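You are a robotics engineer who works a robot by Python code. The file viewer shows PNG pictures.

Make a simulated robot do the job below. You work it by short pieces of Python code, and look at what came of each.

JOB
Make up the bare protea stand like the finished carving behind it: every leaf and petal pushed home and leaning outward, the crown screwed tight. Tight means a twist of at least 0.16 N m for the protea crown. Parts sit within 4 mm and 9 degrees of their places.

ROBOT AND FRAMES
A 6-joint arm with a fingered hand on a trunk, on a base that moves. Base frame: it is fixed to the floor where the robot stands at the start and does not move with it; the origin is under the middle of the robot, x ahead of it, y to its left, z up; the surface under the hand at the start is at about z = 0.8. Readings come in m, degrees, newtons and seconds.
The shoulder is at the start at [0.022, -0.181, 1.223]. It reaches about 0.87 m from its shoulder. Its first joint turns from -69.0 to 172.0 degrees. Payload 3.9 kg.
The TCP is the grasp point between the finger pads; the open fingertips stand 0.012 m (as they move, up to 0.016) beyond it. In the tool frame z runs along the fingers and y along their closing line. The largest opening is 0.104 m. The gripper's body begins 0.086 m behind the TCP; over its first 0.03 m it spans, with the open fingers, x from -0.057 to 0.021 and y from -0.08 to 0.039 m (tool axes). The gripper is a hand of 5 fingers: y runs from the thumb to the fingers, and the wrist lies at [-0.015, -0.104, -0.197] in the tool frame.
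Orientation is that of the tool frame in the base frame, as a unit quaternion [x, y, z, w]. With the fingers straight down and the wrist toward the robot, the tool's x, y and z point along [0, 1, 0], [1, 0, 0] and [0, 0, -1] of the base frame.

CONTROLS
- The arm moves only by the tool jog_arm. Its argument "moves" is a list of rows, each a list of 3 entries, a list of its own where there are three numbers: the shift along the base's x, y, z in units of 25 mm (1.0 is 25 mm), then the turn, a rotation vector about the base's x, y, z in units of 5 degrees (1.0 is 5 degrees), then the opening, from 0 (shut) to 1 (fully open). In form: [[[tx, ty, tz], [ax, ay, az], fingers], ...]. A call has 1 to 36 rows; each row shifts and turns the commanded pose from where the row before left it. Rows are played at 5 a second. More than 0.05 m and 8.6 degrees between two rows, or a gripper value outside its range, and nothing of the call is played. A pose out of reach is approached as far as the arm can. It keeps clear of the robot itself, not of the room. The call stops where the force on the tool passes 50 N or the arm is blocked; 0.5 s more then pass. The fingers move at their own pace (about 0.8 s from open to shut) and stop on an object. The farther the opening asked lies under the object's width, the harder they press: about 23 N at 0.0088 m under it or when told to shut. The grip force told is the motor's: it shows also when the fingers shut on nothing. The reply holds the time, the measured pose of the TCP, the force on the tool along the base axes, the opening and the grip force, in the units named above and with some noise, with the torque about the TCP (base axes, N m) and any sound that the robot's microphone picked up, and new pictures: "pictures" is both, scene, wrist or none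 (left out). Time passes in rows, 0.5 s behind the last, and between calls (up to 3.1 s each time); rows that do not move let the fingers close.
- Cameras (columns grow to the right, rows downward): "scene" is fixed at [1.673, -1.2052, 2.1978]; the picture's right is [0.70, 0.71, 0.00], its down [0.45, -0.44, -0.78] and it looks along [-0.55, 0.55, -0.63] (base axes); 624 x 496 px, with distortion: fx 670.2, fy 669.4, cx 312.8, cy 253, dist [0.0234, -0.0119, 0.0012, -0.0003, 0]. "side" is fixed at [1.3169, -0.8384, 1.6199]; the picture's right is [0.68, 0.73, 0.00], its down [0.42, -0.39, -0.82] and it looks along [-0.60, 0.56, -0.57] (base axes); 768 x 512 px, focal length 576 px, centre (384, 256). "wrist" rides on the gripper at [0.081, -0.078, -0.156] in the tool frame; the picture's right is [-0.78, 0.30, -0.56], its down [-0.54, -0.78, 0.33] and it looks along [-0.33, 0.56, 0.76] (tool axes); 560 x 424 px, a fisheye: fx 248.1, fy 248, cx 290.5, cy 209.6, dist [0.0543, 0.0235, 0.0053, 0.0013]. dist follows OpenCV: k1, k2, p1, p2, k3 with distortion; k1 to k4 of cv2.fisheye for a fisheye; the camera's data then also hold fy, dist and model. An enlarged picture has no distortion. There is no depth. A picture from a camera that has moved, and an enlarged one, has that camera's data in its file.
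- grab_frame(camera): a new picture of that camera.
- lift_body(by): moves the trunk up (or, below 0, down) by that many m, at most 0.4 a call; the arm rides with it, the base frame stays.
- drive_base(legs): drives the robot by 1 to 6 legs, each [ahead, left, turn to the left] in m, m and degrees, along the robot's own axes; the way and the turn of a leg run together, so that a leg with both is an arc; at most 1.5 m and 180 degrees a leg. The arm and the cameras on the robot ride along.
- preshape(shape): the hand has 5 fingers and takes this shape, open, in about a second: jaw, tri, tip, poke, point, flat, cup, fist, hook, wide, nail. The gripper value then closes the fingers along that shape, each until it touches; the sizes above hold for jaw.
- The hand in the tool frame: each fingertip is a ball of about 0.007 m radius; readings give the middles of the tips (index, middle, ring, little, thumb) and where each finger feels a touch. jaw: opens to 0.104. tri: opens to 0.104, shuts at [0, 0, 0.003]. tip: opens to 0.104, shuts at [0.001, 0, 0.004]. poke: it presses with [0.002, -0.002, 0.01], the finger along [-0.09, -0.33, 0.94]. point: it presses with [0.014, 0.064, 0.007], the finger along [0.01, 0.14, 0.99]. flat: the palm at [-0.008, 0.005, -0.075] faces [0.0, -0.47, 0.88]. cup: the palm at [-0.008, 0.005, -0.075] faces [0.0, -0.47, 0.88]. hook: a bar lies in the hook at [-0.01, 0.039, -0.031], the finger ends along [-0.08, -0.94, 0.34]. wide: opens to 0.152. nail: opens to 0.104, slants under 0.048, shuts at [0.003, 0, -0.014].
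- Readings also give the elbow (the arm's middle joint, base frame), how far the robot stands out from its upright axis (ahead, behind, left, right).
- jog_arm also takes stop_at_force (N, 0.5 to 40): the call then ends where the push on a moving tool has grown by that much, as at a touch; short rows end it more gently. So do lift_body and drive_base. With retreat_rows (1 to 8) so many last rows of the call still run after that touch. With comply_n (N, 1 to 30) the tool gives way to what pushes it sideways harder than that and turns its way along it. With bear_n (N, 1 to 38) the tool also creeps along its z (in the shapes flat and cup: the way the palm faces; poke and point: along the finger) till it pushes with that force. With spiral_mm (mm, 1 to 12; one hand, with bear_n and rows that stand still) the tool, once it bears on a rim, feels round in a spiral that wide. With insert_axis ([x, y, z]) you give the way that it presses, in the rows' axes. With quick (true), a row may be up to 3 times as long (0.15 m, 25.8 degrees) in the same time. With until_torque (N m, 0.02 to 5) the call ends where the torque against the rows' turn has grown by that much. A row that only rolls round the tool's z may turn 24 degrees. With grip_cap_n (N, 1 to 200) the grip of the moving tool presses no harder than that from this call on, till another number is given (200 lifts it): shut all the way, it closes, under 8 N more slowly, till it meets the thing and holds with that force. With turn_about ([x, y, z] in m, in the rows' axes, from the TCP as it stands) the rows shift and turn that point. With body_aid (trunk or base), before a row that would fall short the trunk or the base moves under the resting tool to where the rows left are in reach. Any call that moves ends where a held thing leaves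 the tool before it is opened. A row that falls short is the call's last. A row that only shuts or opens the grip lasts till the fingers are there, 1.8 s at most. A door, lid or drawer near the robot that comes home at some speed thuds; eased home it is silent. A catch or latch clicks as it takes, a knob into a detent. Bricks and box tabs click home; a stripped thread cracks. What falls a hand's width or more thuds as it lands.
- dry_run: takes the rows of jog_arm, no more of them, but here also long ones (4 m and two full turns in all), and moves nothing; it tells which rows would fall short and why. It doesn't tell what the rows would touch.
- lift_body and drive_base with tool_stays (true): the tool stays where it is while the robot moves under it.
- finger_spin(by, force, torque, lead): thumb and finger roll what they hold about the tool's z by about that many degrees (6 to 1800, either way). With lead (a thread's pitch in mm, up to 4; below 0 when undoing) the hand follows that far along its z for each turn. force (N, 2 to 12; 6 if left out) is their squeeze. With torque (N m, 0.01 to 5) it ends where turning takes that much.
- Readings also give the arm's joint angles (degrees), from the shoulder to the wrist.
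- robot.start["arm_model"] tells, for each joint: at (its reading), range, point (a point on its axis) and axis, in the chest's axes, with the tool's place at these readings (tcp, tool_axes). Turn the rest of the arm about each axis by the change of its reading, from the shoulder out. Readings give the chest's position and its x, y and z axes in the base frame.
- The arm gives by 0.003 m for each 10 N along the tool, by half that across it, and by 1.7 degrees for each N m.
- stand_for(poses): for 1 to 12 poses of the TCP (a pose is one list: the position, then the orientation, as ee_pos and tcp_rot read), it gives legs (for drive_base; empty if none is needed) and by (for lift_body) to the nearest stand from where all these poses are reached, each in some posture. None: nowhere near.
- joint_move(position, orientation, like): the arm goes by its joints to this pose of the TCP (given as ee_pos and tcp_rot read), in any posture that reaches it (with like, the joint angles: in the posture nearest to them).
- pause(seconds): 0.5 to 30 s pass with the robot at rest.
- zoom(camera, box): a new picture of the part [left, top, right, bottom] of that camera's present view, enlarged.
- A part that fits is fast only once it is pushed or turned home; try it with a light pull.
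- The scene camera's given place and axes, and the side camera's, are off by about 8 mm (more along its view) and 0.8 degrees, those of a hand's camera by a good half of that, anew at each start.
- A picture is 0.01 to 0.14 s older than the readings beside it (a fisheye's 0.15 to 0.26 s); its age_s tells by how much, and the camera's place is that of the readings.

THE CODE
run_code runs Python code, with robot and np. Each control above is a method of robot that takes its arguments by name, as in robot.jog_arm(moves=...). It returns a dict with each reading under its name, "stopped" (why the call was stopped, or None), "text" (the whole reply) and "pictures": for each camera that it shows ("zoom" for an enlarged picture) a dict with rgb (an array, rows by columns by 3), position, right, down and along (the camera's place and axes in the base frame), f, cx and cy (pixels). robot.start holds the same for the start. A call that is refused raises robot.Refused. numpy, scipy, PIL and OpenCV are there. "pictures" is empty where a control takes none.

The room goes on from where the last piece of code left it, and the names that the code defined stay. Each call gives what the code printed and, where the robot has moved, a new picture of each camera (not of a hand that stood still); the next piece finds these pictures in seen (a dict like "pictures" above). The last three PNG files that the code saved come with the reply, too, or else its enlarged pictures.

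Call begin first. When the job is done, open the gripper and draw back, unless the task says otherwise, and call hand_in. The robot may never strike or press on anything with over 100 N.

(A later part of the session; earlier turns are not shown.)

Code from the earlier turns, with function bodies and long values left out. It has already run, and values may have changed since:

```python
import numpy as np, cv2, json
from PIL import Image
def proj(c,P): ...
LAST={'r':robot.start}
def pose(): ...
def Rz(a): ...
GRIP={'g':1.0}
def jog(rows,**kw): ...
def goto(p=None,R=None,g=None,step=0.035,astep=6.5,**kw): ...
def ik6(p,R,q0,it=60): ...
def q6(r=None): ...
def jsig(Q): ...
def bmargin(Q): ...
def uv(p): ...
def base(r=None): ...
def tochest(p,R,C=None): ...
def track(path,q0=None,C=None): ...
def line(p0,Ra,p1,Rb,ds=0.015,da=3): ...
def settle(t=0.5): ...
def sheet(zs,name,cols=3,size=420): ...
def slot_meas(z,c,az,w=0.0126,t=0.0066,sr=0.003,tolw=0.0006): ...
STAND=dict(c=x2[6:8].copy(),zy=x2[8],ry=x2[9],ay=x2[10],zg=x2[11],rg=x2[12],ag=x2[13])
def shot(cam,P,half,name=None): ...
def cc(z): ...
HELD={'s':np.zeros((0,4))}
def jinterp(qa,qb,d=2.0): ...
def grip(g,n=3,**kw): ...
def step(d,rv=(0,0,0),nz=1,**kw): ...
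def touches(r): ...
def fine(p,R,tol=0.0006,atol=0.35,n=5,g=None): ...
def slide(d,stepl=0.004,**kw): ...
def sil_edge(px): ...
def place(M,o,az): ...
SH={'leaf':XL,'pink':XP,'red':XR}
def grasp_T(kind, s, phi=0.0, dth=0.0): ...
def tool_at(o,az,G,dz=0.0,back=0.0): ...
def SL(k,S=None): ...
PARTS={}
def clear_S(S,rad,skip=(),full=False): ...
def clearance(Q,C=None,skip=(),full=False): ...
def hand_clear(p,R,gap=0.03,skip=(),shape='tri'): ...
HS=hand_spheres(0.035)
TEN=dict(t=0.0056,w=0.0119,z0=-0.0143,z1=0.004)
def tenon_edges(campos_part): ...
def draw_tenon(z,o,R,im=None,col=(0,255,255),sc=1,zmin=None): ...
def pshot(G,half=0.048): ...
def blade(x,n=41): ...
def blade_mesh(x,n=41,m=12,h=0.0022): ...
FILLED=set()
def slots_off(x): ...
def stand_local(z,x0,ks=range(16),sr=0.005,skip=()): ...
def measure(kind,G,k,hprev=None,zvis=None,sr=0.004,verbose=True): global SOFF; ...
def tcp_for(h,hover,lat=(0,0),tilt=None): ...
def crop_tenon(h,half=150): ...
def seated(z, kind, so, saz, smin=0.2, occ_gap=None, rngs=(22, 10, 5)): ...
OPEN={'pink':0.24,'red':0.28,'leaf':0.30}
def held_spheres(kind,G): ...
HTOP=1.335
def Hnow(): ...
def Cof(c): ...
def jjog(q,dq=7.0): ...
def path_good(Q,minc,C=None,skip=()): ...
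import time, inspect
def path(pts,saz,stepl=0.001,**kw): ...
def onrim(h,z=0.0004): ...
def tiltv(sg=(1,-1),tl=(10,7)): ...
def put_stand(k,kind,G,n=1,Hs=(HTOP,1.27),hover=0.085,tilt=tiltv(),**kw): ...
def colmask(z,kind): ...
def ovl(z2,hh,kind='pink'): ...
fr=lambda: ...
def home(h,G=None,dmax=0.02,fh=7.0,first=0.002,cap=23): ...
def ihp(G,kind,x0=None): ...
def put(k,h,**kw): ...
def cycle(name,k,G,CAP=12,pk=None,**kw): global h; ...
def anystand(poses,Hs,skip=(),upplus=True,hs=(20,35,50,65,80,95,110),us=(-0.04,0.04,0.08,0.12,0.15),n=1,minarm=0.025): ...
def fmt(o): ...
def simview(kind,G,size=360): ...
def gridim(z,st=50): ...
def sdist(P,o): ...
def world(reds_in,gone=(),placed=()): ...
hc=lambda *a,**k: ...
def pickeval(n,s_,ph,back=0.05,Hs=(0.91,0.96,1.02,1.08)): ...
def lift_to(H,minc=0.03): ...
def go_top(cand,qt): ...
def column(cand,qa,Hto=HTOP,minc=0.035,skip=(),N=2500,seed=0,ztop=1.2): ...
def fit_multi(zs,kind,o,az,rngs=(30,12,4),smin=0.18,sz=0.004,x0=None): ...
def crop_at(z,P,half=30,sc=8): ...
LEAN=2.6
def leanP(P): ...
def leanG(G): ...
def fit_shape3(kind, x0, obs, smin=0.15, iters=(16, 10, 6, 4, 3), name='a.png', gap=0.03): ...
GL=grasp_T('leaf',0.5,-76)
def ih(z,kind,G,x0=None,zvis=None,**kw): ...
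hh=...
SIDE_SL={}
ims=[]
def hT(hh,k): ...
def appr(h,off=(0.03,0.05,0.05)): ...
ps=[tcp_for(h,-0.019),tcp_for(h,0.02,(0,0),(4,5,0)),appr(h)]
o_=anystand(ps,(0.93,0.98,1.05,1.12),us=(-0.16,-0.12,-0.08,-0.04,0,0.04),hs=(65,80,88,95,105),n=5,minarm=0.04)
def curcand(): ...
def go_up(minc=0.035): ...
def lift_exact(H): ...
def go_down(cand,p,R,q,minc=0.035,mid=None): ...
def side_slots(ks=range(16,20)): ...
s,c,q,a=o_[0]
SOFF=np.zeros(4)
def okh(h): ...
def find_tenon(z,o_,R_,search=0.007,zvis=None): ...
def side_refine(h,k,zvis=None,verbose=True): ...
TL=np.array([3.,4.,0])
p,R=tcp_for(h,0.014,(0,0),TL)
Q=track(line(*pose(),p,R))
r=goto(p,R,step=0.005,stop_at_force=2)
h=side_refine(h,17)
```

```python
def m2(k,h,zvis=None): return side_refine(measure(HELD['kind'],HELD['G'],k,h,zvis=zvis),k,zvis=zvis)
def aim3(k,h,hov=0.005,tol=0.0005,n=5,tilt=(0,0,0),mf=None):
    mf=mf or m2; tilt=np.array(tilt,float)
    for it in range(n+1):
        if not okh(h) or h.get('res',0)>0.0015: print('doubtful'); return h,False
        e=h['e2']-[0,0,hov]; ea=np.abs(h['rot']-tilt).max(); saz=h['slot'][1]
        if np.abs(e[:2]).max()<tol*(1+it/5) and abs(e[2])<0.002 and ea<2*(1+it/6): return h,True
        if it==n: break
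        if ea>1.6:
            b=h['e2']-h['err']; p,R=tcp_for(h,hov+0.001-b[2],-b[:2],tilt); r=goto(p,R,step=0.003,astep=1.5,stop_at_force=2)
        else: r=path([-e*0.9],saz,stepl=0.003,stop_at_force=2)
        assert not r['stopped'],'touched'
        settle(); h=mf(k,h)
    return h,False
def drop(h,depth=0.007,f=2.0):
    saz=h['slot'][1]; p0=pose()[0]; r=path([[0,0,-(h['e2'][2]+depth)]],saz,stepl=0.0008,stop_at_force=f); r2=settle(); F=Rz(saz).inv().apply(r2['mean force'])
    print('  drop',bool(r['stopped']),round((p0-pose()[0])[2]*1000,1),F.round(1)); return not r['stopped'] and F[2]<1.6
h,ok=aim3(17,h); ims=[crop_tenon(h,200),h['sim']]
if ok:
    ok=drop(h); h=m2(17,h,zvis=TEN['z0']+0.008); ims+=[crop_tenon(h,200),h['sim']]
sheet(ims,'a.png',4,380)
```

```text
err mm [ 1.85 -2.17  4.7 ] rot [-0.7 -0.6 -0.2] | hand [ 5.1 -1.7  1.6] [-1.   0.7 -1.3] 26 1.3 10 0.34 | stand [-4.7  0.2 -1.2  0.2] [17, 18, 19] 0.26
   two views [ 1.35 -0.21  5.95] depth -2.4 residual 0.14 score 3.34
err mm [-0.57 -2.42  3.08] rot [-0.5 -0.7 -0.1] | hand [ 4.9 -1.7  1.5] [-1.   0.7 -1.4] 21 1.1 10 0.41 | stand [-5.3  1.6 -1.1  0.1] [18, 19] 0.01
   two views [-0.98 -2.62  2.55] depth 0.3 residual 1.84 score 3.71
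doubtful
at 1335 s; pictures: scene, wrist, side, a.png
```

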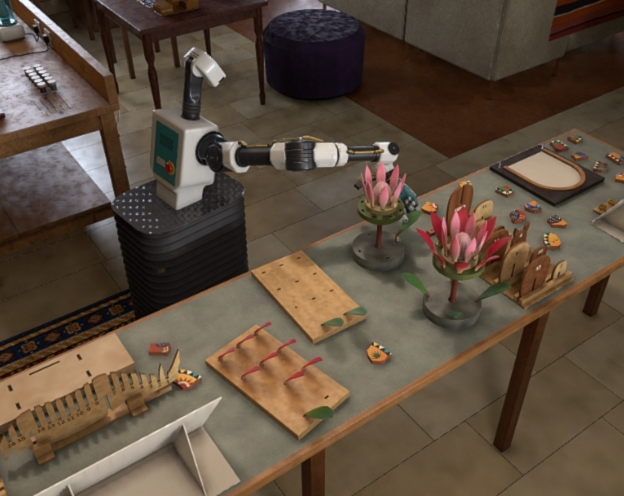

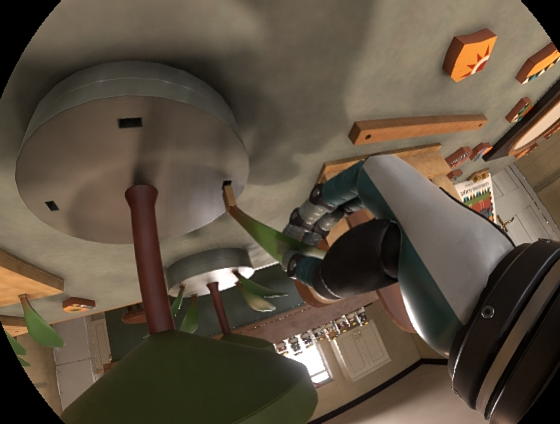

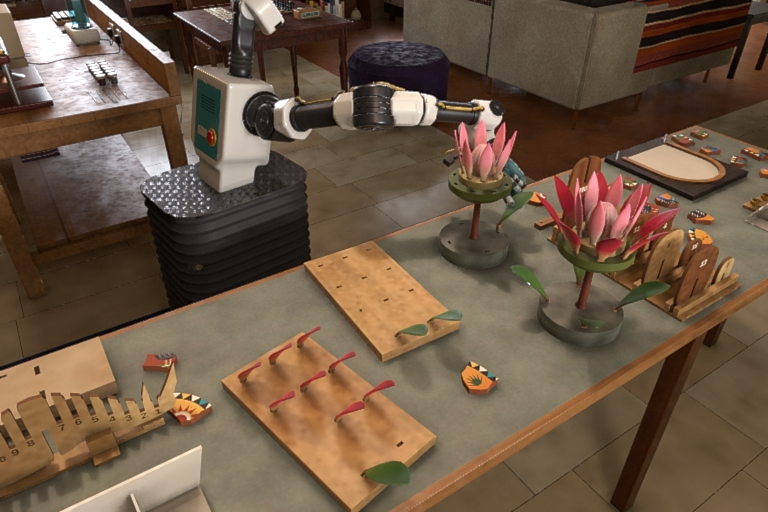

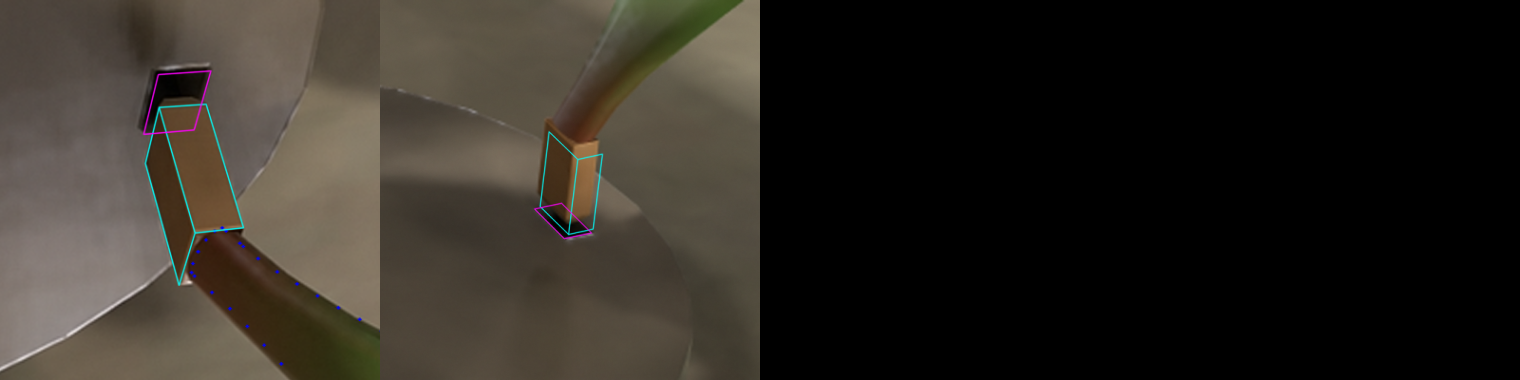

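```python
src=inspect.getsource(stand_local).replace("def stand_local(z,x0,ks=range(16),sr=0.005,skip=())","def stand_local(z,x0,ks=range(16),sr=0.005,skip=(),main=None)").replace("/0.00012 for k,px,_ in ob","/(0.00012 if main is None or main not in [o[0] for o in ob] or k==main else 0.0008) for k,px,_ in ob")
exec(src)
def measure(kind,G,k,hprev=None,zvis=None,sr=0.004,verbose=True):
    global SOFF
    z=pshot(G,0.05 if kind=='pink' else 0.06); h=ih(z,kind,G,x0=None if hprev is None else hprev['x'],zvis=zvis)
    zc=STAND['zb'] if k>=16 else 1.012; ctr=np.r_[STAND['c']+SOFF[:2],zc]
    zs=shot('wrist',ctr*0.75+SL(k)[0]*0.25,0.082 if k<16 else 0.095); x,n,e=stand_local(zs,SOFF,range(16) if k<16 else range(16,20),sr,main=k if k>=16 else None)
    if x is not None: SOFF=x
    so,saz=slots_off(SOFF)[k]; o_,R_=h['W']; b=o_+R_.apply([0,0,TEN['z0']]); h['err']=Rz(saz).inv().apply(b-so); h['rot']=(Rz(saz).inv()*R_).as_rotvec(degrees=True); h['zs']=zs; h['slot']=(so,saz); h['ns']=n
    cs=so+Rz(saz).apply([[.0033,.0063,0],[-.0033,.0063,0],[-.0033,-.0063,0],[.0033,-.0063,0]]); cv2.polylines(h['im'],[np.round((proj(cc(z),cs)+0.25)*2*16).astype(np.int32)],True,(255,0,255),1,cv2.LINE_AA,4)
    if verbose: print('err mm',(h['err']*1000).round(2),'rot',h['rot'].round(1),'| hand',np.degrees(h['x'][:3]).round(1),(h['x'][3:]*1000).round(1),h['nb'],round(h['eb'],1),h['nt'],round(h['et'],2),'| stand',(SOFF*[1e3,1e3,1e3,1]).round(1),n,round(e,2))
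    return h
def find_tenon(z,o_,R_,search=0.007,zvis=None):
    c=cc(z); im=cv2.GaussianBlur(np.asarray(z['rgb']).astype(np.float32),(0,0),1.0); I=np.dstack([4*(im[...,0]-im[...,2])/(im.sum(2)+60),0.35*np.log(im.sum(2)+150)])
    Gx=cv2.Sobel(I,cv2.CV_32F,1,0,ksize=3)/4; Gy=cv2.Sobel(I,cv2.CV_32F,0,1,ksize=3)/4
    ppm=c['f']/np.linalg.norm(o_-c['position']); d=np.arange(-search*ppm,search*ppm,0.5); DU,DV=np.meshgrid(d,d); S=np.zeros(DU.size); s=np.linspace(0.15,0.85,9)
    for a,b,kk in tenon_edges(R_.inv().apply(c['position']-o_)):
        if zvis is not None:
            if kk=='b': continue
            if kk=='v': a=a.copy(); a[2]=zvis
        pa,pb=proj(c,o_+R_.apply([a,b])); L=np.linalg.norm(pb-pa); n=np.array([pa[1]-pb[1],pb[0]-pa[0]])/L; q=pa+s[:,None]*(pb-pa)
        U=(q[None,:,0]+DU.reshape(-1,1)).astype(np.float32); V=(q[None,:,1]+DV.reshape(-1,1)).astype(np.float32)
        g=cv2.remap(Gx,U,V,cv2.INTER_LINEAR)*n[0]+cv2.remap(Gy,U,V,cv2.INTER_LINEAR)*n[1]
        S+=np.sqrt(np.linalg.norm(g,axis=2)).mean(1)
    j=S.argmax(); return np.array([DU.ravel()[j],DV.ravel()[j]]),S[j],ppm
step([0,0,0.004],nz=0); settle(); h=m2(17,h)
sheet([crop_tenon(h,200),h['sim']],'a.png',2,600)
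```

```text
err mm [ 0.42 -2.85  7.72] rot [-1.  -0.7 -0.4] | hand [ 5.2 -1.8  2. ] [-0.8  0.6 -1.2] 25 0.8 10 0.51 | stand [-5.7  0.2 -1.2  0.3] [17, 18, 19] 0.08
   two views [-0.22 -0.57  9.12] depth -2.7 residual 0.1 score 2.71
at 1337 s; pictures: scene, wrist, side, a.png
```

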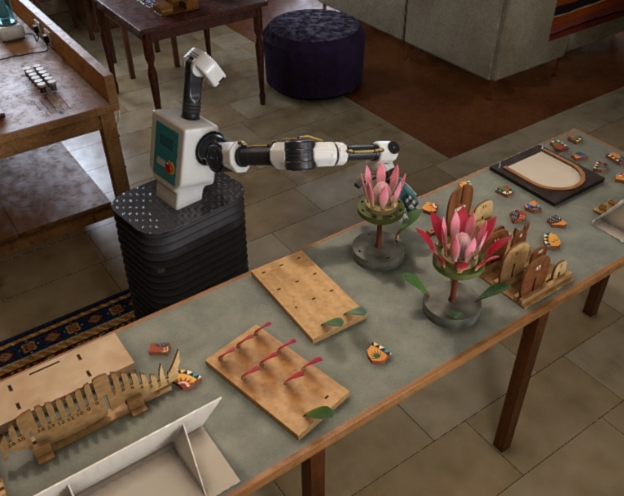

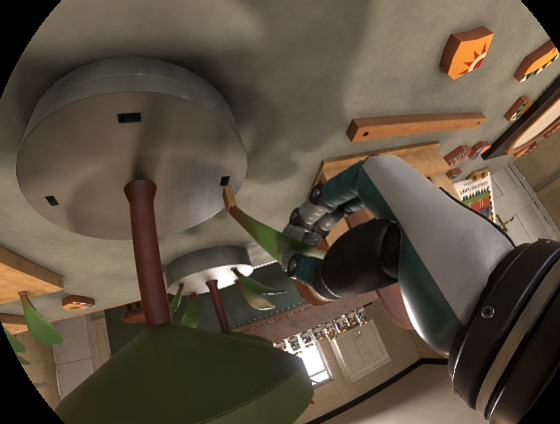

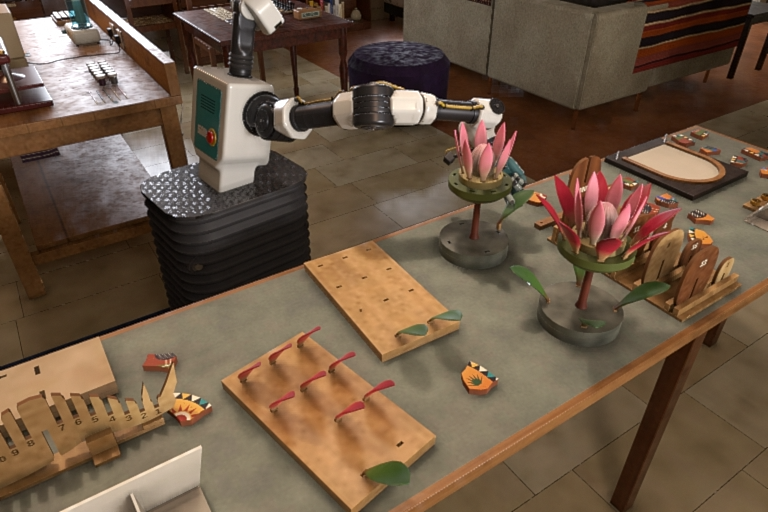

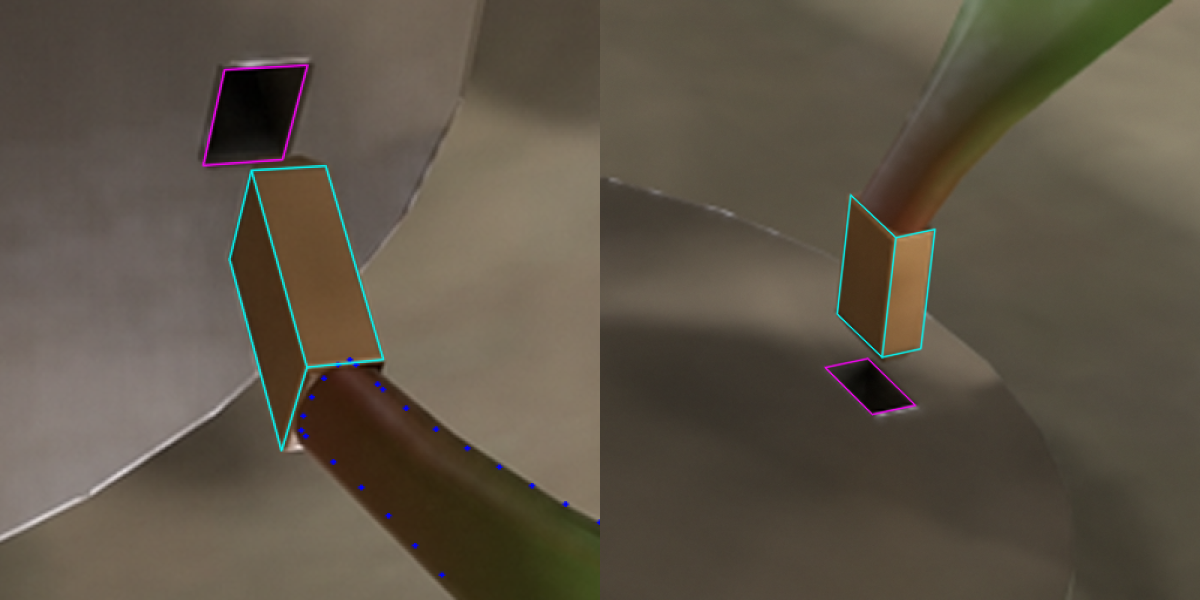

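```python
def drop(h,depth=0.007,f=2.0):
    saz=h['slot'][1]; p0=pose()[0]; e=h['e2']; r=path([[-e[0],-e[1],-(e[2]-0.004)],[0,0,-(0.004+depth)]],saz,stepl=0.0008,stop_at_force=f); r2=settle(); F=Rz(saz).inv().apply(r2['mean force'])
    print('  drop',bool(r['stopped']),round((p0-pose()[0])[2]*1000,1),F.round(1)); return not r['stopped'] and F[2]<1.6
ok=drop(h); h=m2(17,h,zvis=TEN['z0']+0.008)
sheet([crop_tenon(h,200),h['sim']],'a.png',2,500)
```

```text
STOPPED stopped in row 17: the force on the tool changed by as much as was asked; the commanded pose now lies on the row's line, as far along as the tool got
  drop True 9.4 [ 0.6 -0.2  0.1]
err mm [-0.75 -2.29 -1.97] rot [-0.6  0.8 -0. ] | hand [ 5.  -1.8  0.4] [-2.1  0.8 -1.2] 19 1.8 10 0.42 | stand [-7.2  2.1  0.7  0.3] [18, 19] 0.01
   two views [-1.36  1.02  0.3 ] depth -4.0 residual 1.12 score 1.93
at 1341 s; pictures: scene, wrist, side, a.png
```

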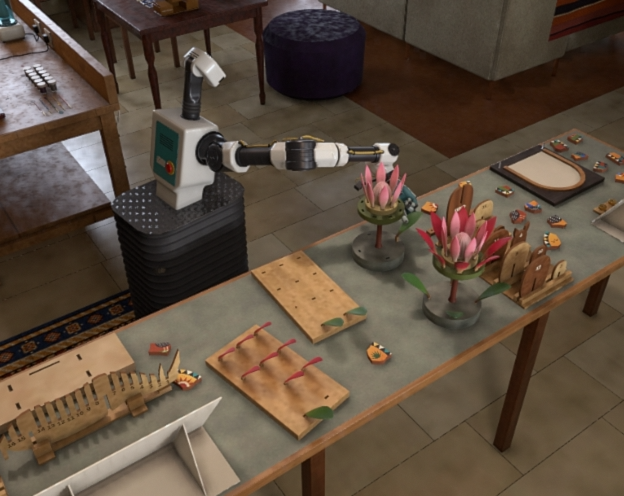

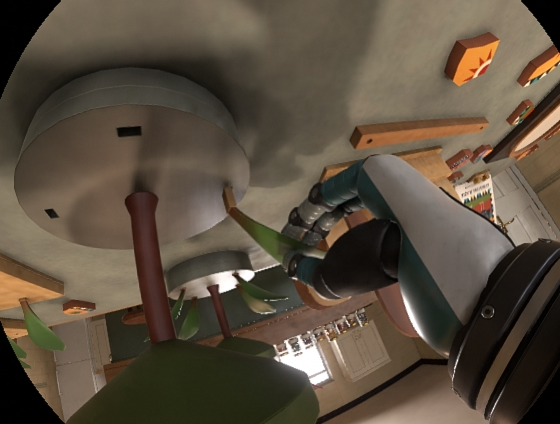

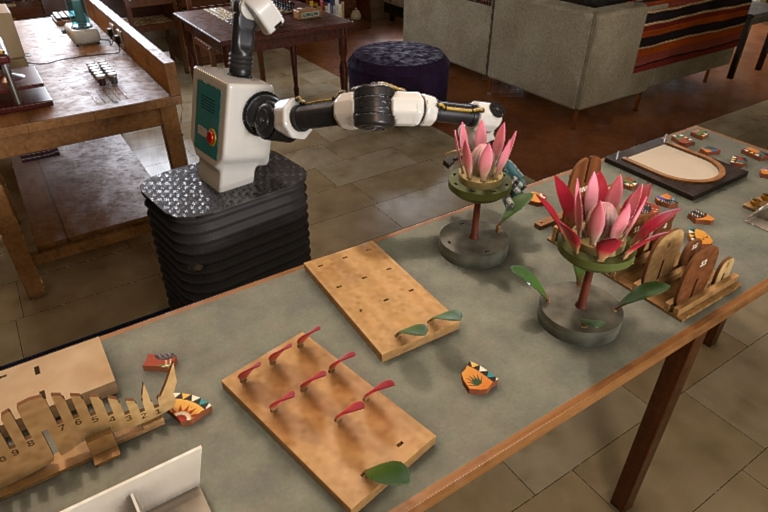

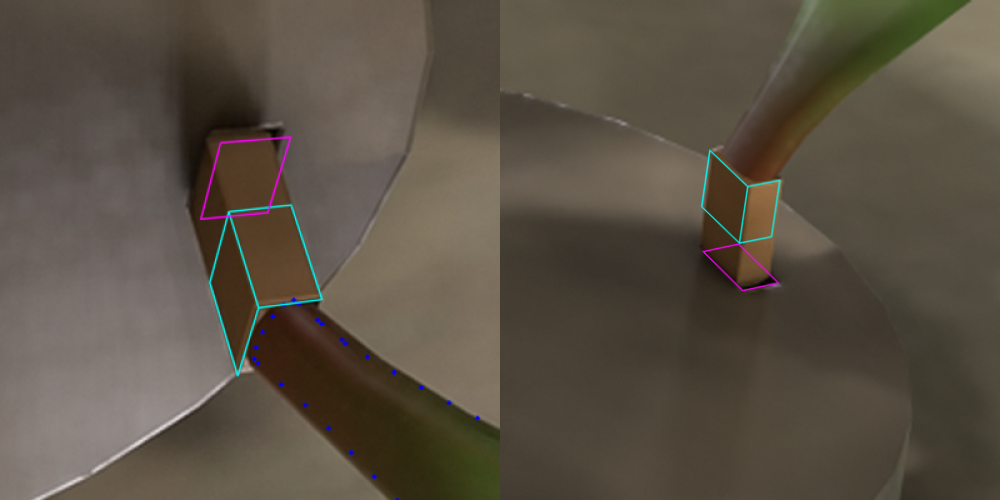

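```python
saz=h['slot'][1]; p0=pose()[0]
r=path([[0.0013,0,-0.0004],[0,0,-0.006]],saz,stepl=0.0007,stop_at_force=3); r2=settle(); print(bool(r['stopped']),(Rz(saz).inv().apply(pose()[0]-p0)*1000).round(1),Rz(saz).inv().apply(r2['mean force']).round(1))
h=m2(17,h,zvis=TEN['z0']+0.008)
sheet([crop_tenon(h,200),h['sim']],'a.png',2,500)
```

```text
False [ 1.5 -2.8 -6.3] [ 0.  -0.  -0.5]
err mm [ 0.36 -2.47 -9.69] rot [-0.1  0.2 -0.2] | hand [ 4.7 -1.4  0.9] [-1.4  0.9 -0.7] 19 1.5 10 0.57 | stand [-5.   1.7  1.1  0.3] [18, 19] 0.01
   two views [-0.14  0.72 -7.44] depth -3.9 residual 1.45 score 1.88
at 1344 s; pictures: scene, wrist, side, a.png
```

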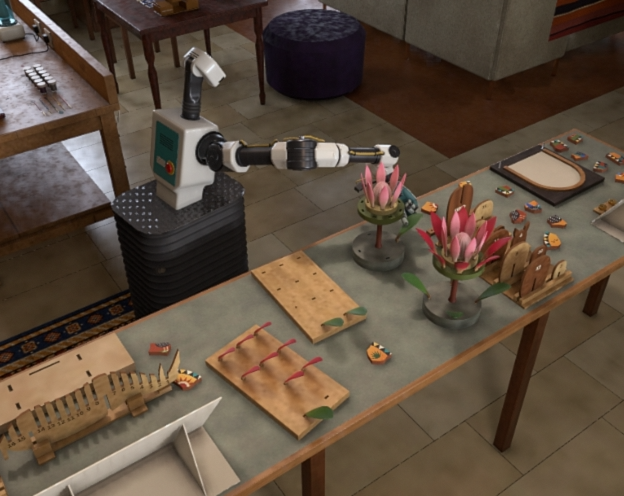

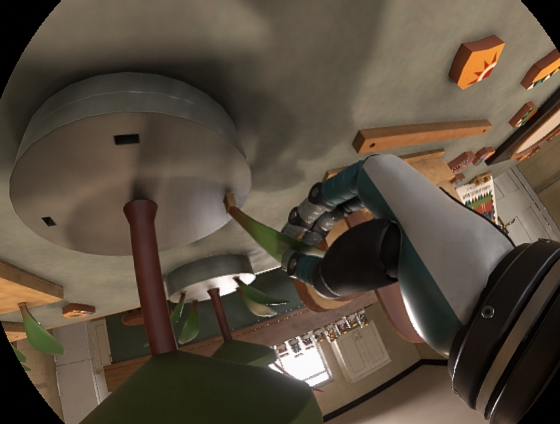

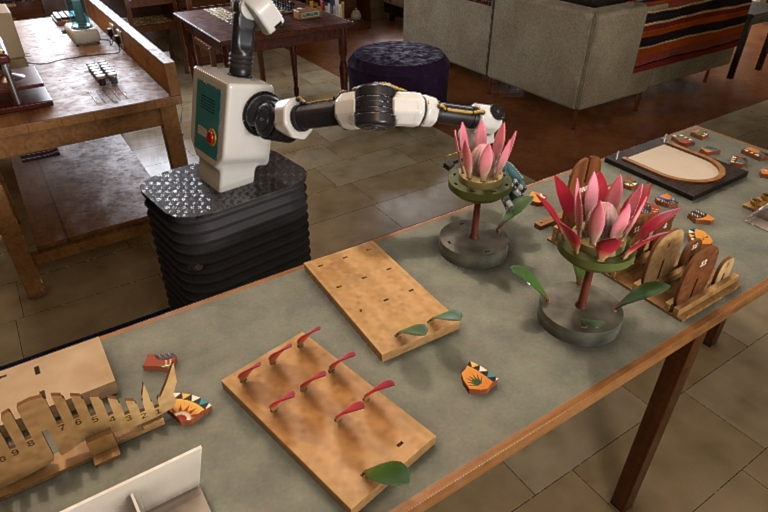

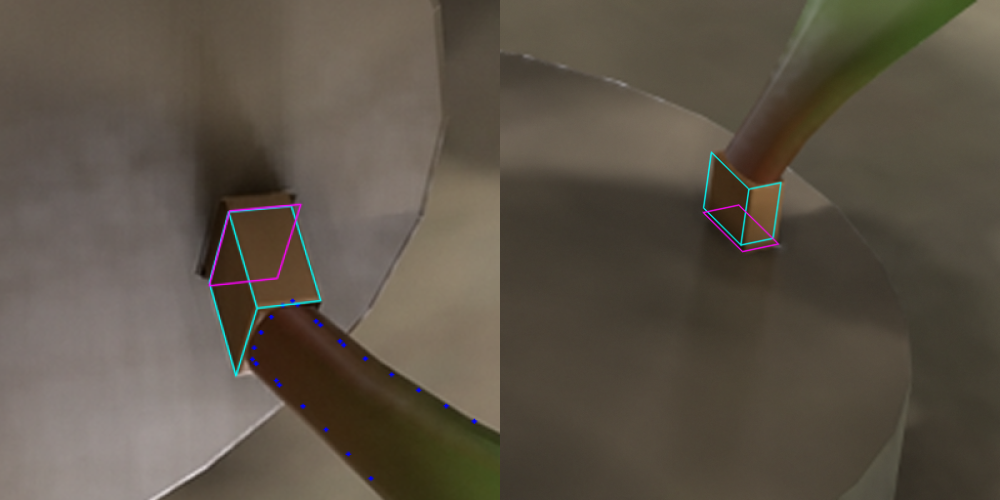

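```python
print(clearance(track([(pose()[0]-[0,0,0.012],pose()[1])]),skip=['sbase'],full=True))
F=home(h,fh=6,cap=20)
zz=shot('wrist',h['slot'][0]+[0,0,0.004],0.018); zs=shot('side',SIDE_SL[17]+[0,0,0.004],0.025)
zm=shot('side',PARTS['M18'][1]+[0,0,0.004],0.025)
sheet([zz,draw_tenon(zs,SIDE_SL[17],Rz(saz),zmin=0),zm],'a.png',3,520)
```

```text
[(0.0143, 'table'), (0.0457, 'stem'), (0.0501, 'P4')]
  home 4.7:[0.5, -0.3, 0.1] 5.8:[-0.3, 0.0, -0.2] 6.2:[-0.2, 0.3, 0.1] 9.1:[0.2, 0.3, -0.4] 10.2:[-0.1, -0.2, -0.3] 10.5:[1.5, 0.1, 2.2] 12.4:[2.5, 0.3, 3.7] 13.0:[4.2, -0.3, 6.5]
at 1355 s; pictures: scene, wrist, side, a.png
```

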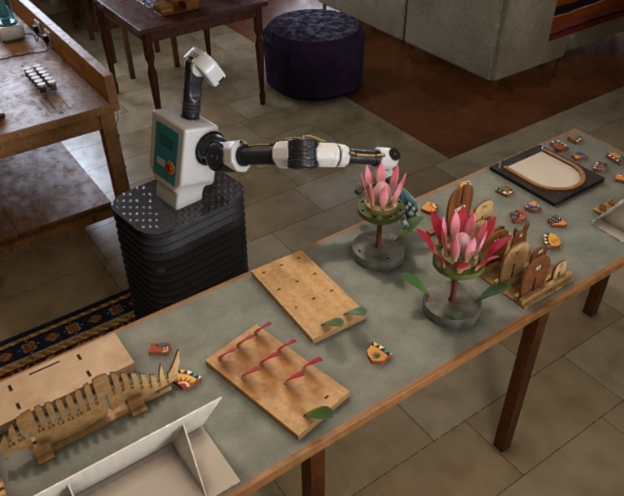

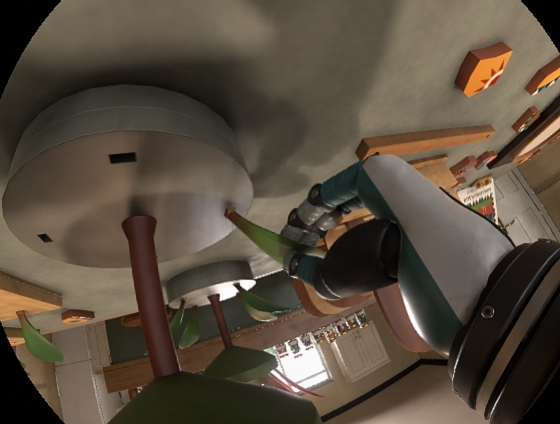

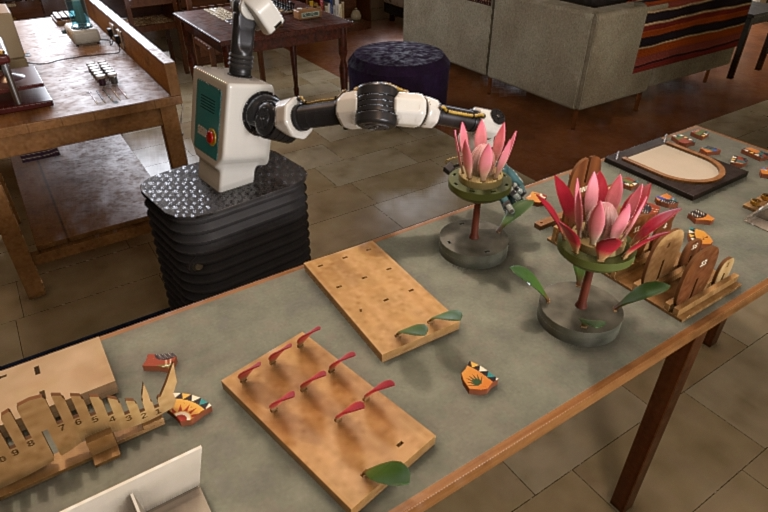

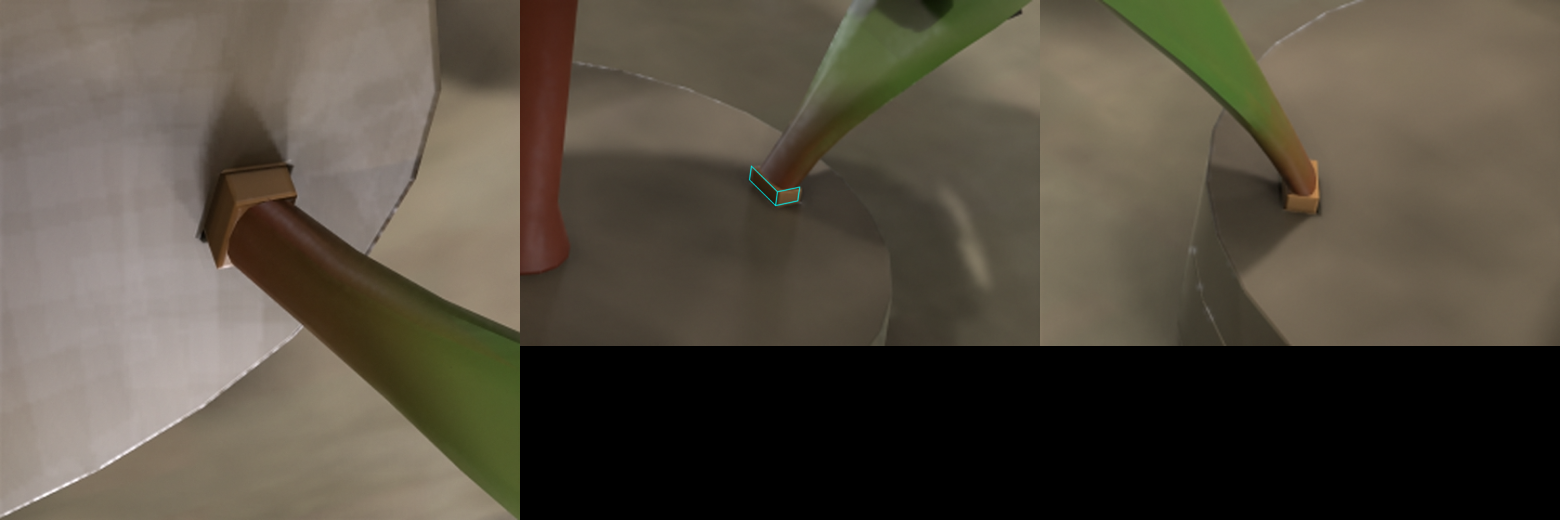

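```python
def release(k,F,back=0.06,d=None):
    name,kind=HELD['name'],HELD['kind']; saz=SL(k)[1]
    for i in range(2):
        if F[2]<2.8: break
        slide([0,0,min(0.003,(F[2]-2)/2.2*0.001)],0.001); F=Rz(saz).inv().apply(settle()['mean force'])
    r=jog([[[0,0,0],[0,0,0],g] for g in (0.05,0.1,0.16,OPEN[kind])]); p,R=pose()
    HELD['s']=np.zeros((0,4)); PARTS[name][1:]=SL(k); FILLED.add(k)
    d=-R.apply([0,0,back]) if d is None else np.array(d); Q=track(line(p,R,p+d,R)); print('  retreat',F.round(1),clearance(Q,skip=[name],full=True))
    r=slide(d,0.005,stop_at_force=2.5)
    if r['stopped']: raise RuntimeError('touched while drawing back')
    settle()
def check_leaf(k):
    saz=SL(k)[1]; zs=shot('side',SIDE_SL[k]+[0,0,0.004],0.025); zl=shot('side',SIDE_SL[k]+Rz(saz).apply([0.04,0,0.04]),0.065); s=seated(zl,'leaf',SIDE_SL[k],saz,smin=0.27,rngs=(12,6,3))
    if s: print('  seated',k,s['tilt'],s['dz'],s['mad'])
    zz=shot('wrist',slots_off(SOFF)[k][0]+[0,0,0.004],0.02)
    return [zz,draw_tenon(zs,SIDE_SL[k],Rz(saz),zmin=0),s['im'] if s else zl]
release(17,F); sheet(check_leaf(17),'a.png',3,520)
```

```text
retreat [1.3 0.1 3. ] [(0.0304, 'sbase'), (0.0383, 'table'), (0.0525, 'stick')]
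  seated 17 [0.4 1.6] -1.2 0.72
at 1364 s; pictures: scene, wrist, side, a.png
```

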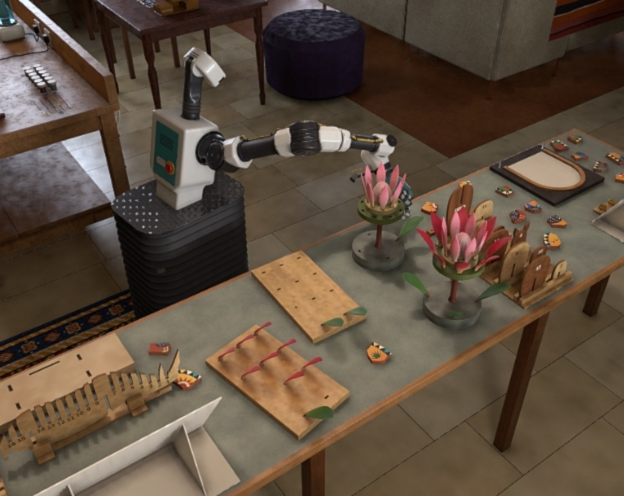

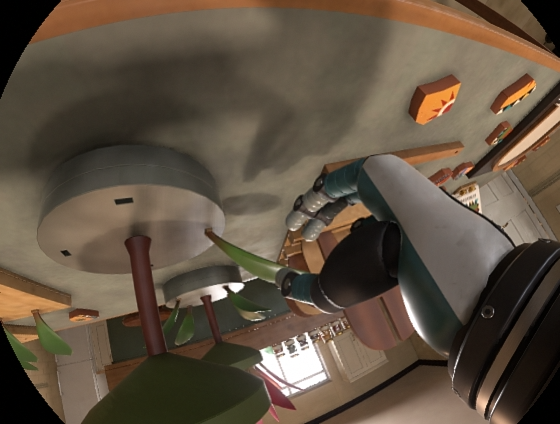

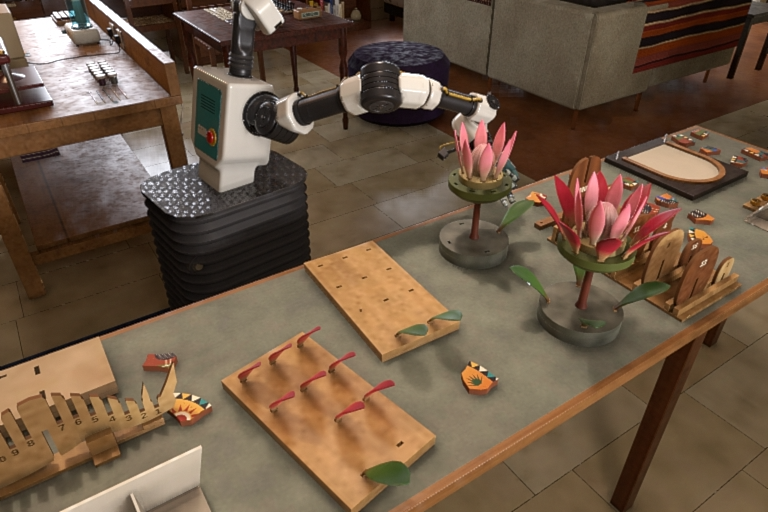

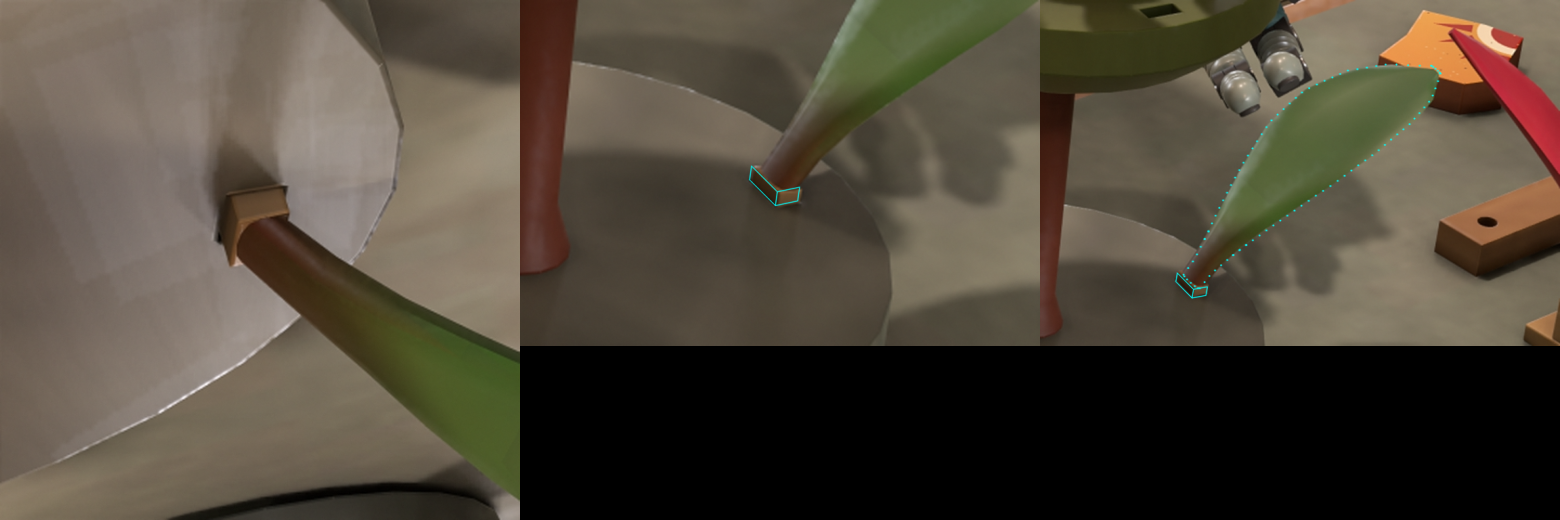

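```python
LEANS={'leaf':LEAN,'red':0.0,'pink':0.0}
exec(inspect.getsource(fit_multi).replace("x=np.zeros(6) if x0 is None","x=np.r_[0,0,0,0,0,LEANS[kind]] if x0 is None").replace("x[4]/1.0,x[5]/1.0]","x[4]/0.7,(x[5]-LEANS[kind])/0.7]").replace("smin=0.18","smin=0.27"))
def pick_low1(name,G,o_,back=0.05,up=0.085,lo=0.012):
    kind,o,az=PARTS[name]; Gt=leanG(G); s,c,q,a=o_
    if abs(GRIP['g']-OPEN[kind])>0.01: grip(OPEN[kind],2)
    go_up(); print('down',go_down(c,*tool_at(o,az,Gt,back=back,dz=up),q))
    mid=Rz(az).apply(blade(SH[kind],5)[0][2])*0.9; zA=shot('wrist',o+mid,0.085); fa=fit_multi([zA],kind,o,az,sz=0.002); print((fa['x']*[1e3,1e3,1e3,1,1,1]).round(1),fa['n'],round(fa['mad'],2))
    assert fa['n'][0]>25 and fa['mad']<1.3 and np.abs(fa['x'][:3]).max()<0.012,'poor fit'
    p,R=tool_at(fa['o'],az,Gt,back=back,dz=lo); Q=track(line(*pose(),p,R)); print(clearance(Q,full=True),bmargin(Q).min().round(1),jsig(Q).min().round(3)); assert clearance(Q)[0]>0.005
    r=goto(p,R,step=0.01,stop_at_force=3); assert not r['stopped']; settle()
    zB=shot('wrist',fa['o']+mid,0.08); fm=fit_multi([zA,zB],kind,o,az,x0=fa['x']); print((fm['x']*[1e3,1e3,1e3,1,1,1]).round(1),fm['n'],round(fm['mad'],2)); fm['zs']=[zA,zB]
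    return fm
GL3=grasp_T('leaf',0.5,-83); _,o,az=PARTS['L3']; Gt=leanG(GL3)
ps=[tool_at(o,az,Gt),tool_at(o,az,Gt,back=0.05),tool_at(o,az,Gt,dz=0.05),tool_at(o,az,Gt,back=0.05,dz=0.075)]
o_=anystand(ps,(0.915,0.94,0.97),skip=['L3'],hs=(28,35,42,50),us=(0.10,0.12,0.13,0.14),n=4)
for x in o_: print(fmt([x]))
print([hand_clear(*p_,gap=0.03,skip=['L3'])[0] for p_ in ps])
fm=pick_low1('L3',GL3,o_[0],up=0.075)
sheet(fm['ims'],'a.png',2,560)
```

```text
0.63 [0.12, -0.12, 42.0, 0.92] [-13, 124, 37, -96, 71, 124] 0.069 R2
0.61 [0.12, -0.12, 42.0, 0.94] [-22, 124, 35, -92, 69, 126] 0.081 R2
0.57 [0.12, -0.05, 35.0, 0.92] [-18, 127, 34, -90, 65, 120] 0.078 R7
0.57 [0.12, -0.12, 42.0, 0.97] [-33, 126, 31, -86, 66, 127] 0.082 R7
[(0.0146, 'table'), (0.0164, 'L1'), (0.047, 'R7'), (0.0591, 'L1')]
down (0.03316181240912033, 'L3')
[-2.2 -2.8 -5.  -0.4 -1.4  2.7] [89] 0.36
[(0.0162, 'L1'), (0.017, 'L3'), (0.024, 'table')] 15.8 0.052
[-5.2  4.1 -2.3  0.5 -0.1  2.6] [84, 54] 0.5
at 1392 s; pictures: scene, wrist, side, a.png
```

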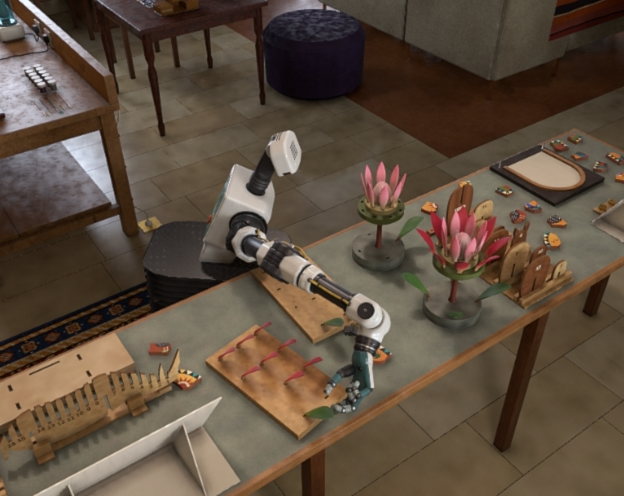

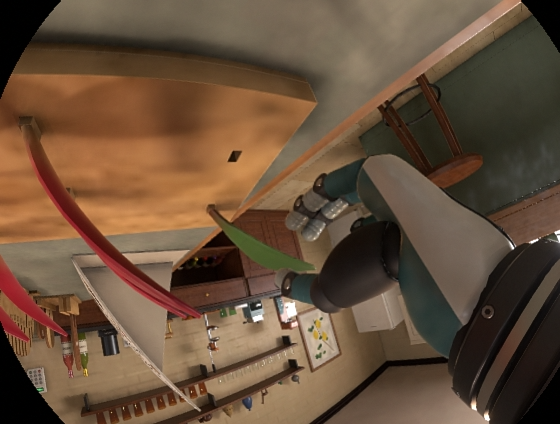

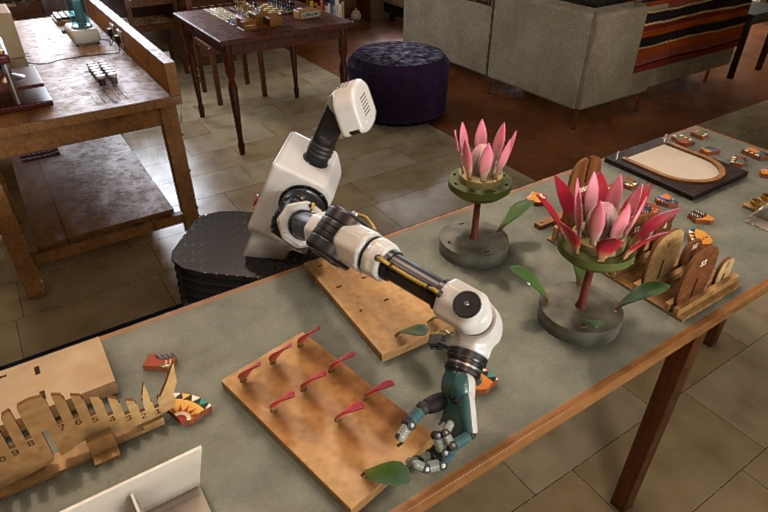

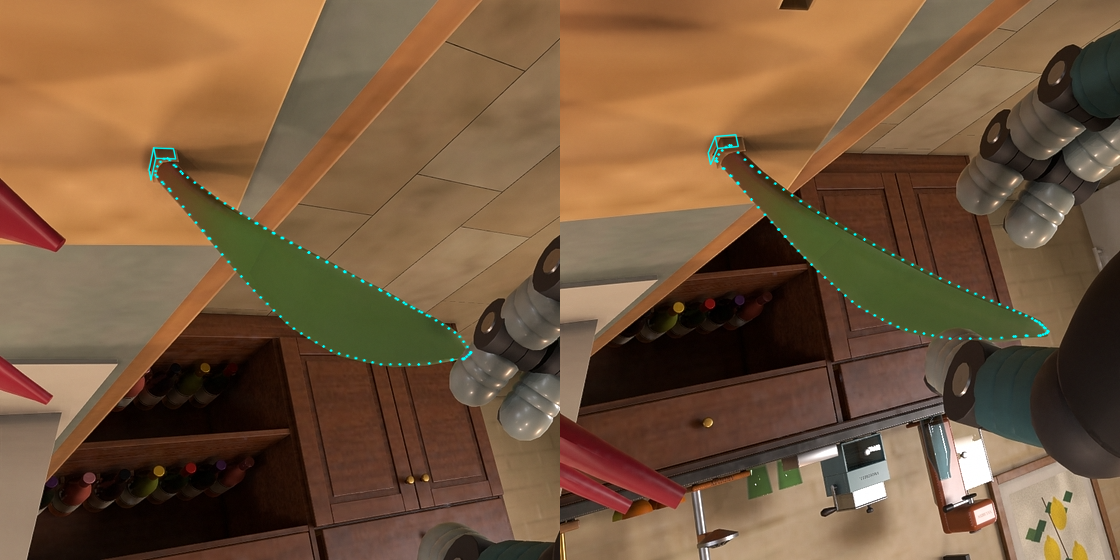

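```python
def side_overlay(kind,os_,az,half=0.06,cols=((0,255,255),(255,0,255),(255,255,255))):
    p,R=pose(); z2=shot('side',(p+os_[0])/2+[0,0,0.01],half); im=np.asarray(z2['rgb']).copy(); c=cc(z2); M=blade_mesh(SH[kind])
    for f_ in np.array(LAST['r']['fingertips']):
        u,v=proj(c,p+R.apply(f_))[0]; cv2.circle(im,(int(u*16),int(v*16)),int(16*0.007/np.linalg.norm(p-c['position'])*z2['f']),(255,255,0),1,cv2.LINE_AA,4)
    for o1,col in zip(os_,cols):
        px=proj(c,place(leanP(M) if LEANS[kind] else M,o1,az)); idx,_=sil_edge(px.reshape(*M.shape[:2],2))
        for u,v in px[idx]: cv2.circle(im,(int(u*16),int(v*16)),12,col,-1,cv2.LINE_AA,4)
    return im
fb=fit_multi([fm['zs'][1]],'leaf',o,az,x0=fm['x'],sz=0.01); print((fb['x']*[1e3,1e3,1e3,1,1,1]).round(1),fb['n'],fb['mad'])
Image.fromarray(side_overlay('leaf',[fm['o'],fb['o']],az)).resize((1152,768)).save('a.png')
```

```text
[-3.5  2.1 -2.1  0.  -0.   2.8] [52] 0.4738227333768438
at 1392 s; pictures: a.png
```

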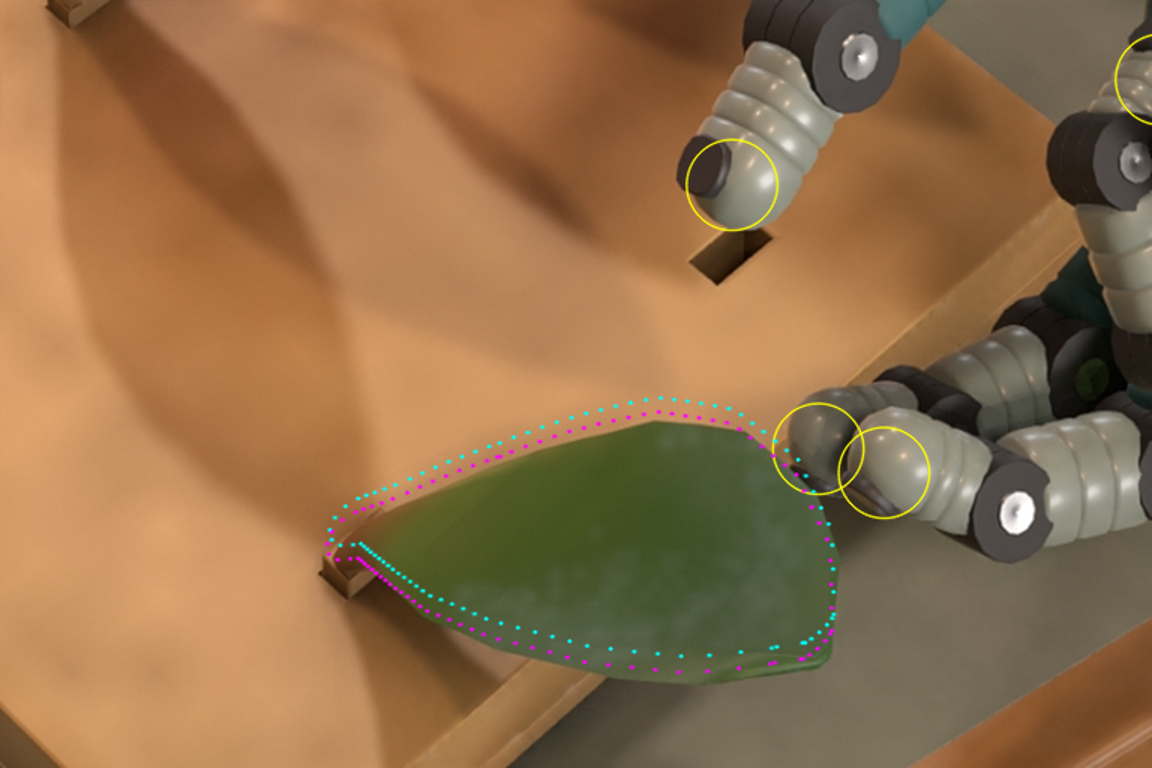

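```python
def pick_low2(name,G,oL,back=0.045,CAP=12):
    kind,o,az=PARTS[name]; Gt=leanG(G) if LEANS[kind] else G
    p,R=tool_at(oL,az,Gt,back=back); Q=track(line(*pose(),p,R)); print(clearance(Q,skip=[name],full=True)); r=goto(p,R,step=0.005,stop_at_force=2.5); assert not r['stopped']
    pg,Rg=tool_at(oL,az,Gt); Q=track(line(*pose(),pg,Rg)); print(clearance(Q,skip=[name],full=True),bmargin(Q).min().round(1),jsig(Q).min().round(3))
    r=slide(pg-pose()[0],0.005,stop_at_force=2); assert not r['stopped']; settle()
    e=fine(pg+Rg.apply([0,0.0007,0]),Rg,0.0008,0.5,3); settle(); zC=shot('wrist',oL+Rz(az).apply(blade(SH[kind],5)[0][2])*0.8,0.065)
    r=jog([[[0,0,0],[0,0,0],g] for g in (0.2,0.14,0.09,0.06,0.03,0.0,0.0,0.0,0.0)],grip_cap_n=CAP); print('  closed',r['finger_gap'],r['grasp_force'],r['mean force'],touches(r))
    assert r['finger_gap']>0.0012; zD=pshot(G,0.06)
    r=slide([0,0,0.024],0.002,stop_at_force=5); assert not r['stopped'],'stuck'
    PARTS[name][1]=None; HELD.update(s=held_spheres(kind,G),name=name,G=G,kind=kind,o=oL)
    r=slide([0,0,0.02],0.005,stop_at_force=5); settle(); return zC,zD
zC,zD=pick_low2('L3',GL3,o+[-0.0021,-0.0006,-0.0027]); hh=ihp(GL3,'leaf'); z3=shot('side',pose()[0],0.07)
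sheet([zC,hh['im'],ovl(z3,hh,'leaf')],'a.png',3,520)
```

```text
[(0.0139, 'table'), (0.0163, 'L1'), (0.0185, 't2')]
[(0.0107, 'table'), (0.0133, 't2'), (0.023, 'L1')] 21.5 0.052
  closed 0.0109 12.1 [-1.27, -0.06, 2.13] ['touch: [[0.0092, 0.0032, 0.0029], [-0.0087, 0.0036, 0.0018], -, -, [0.0002, -0.0052, 0.0028]]']
  in hand [ 6.8 -1.5 -0.2] [ 1.8  1.5 -2.4] 34 1.3 6 0.06
at 1405 s; pictures: scene, wrist, side, a.png
```

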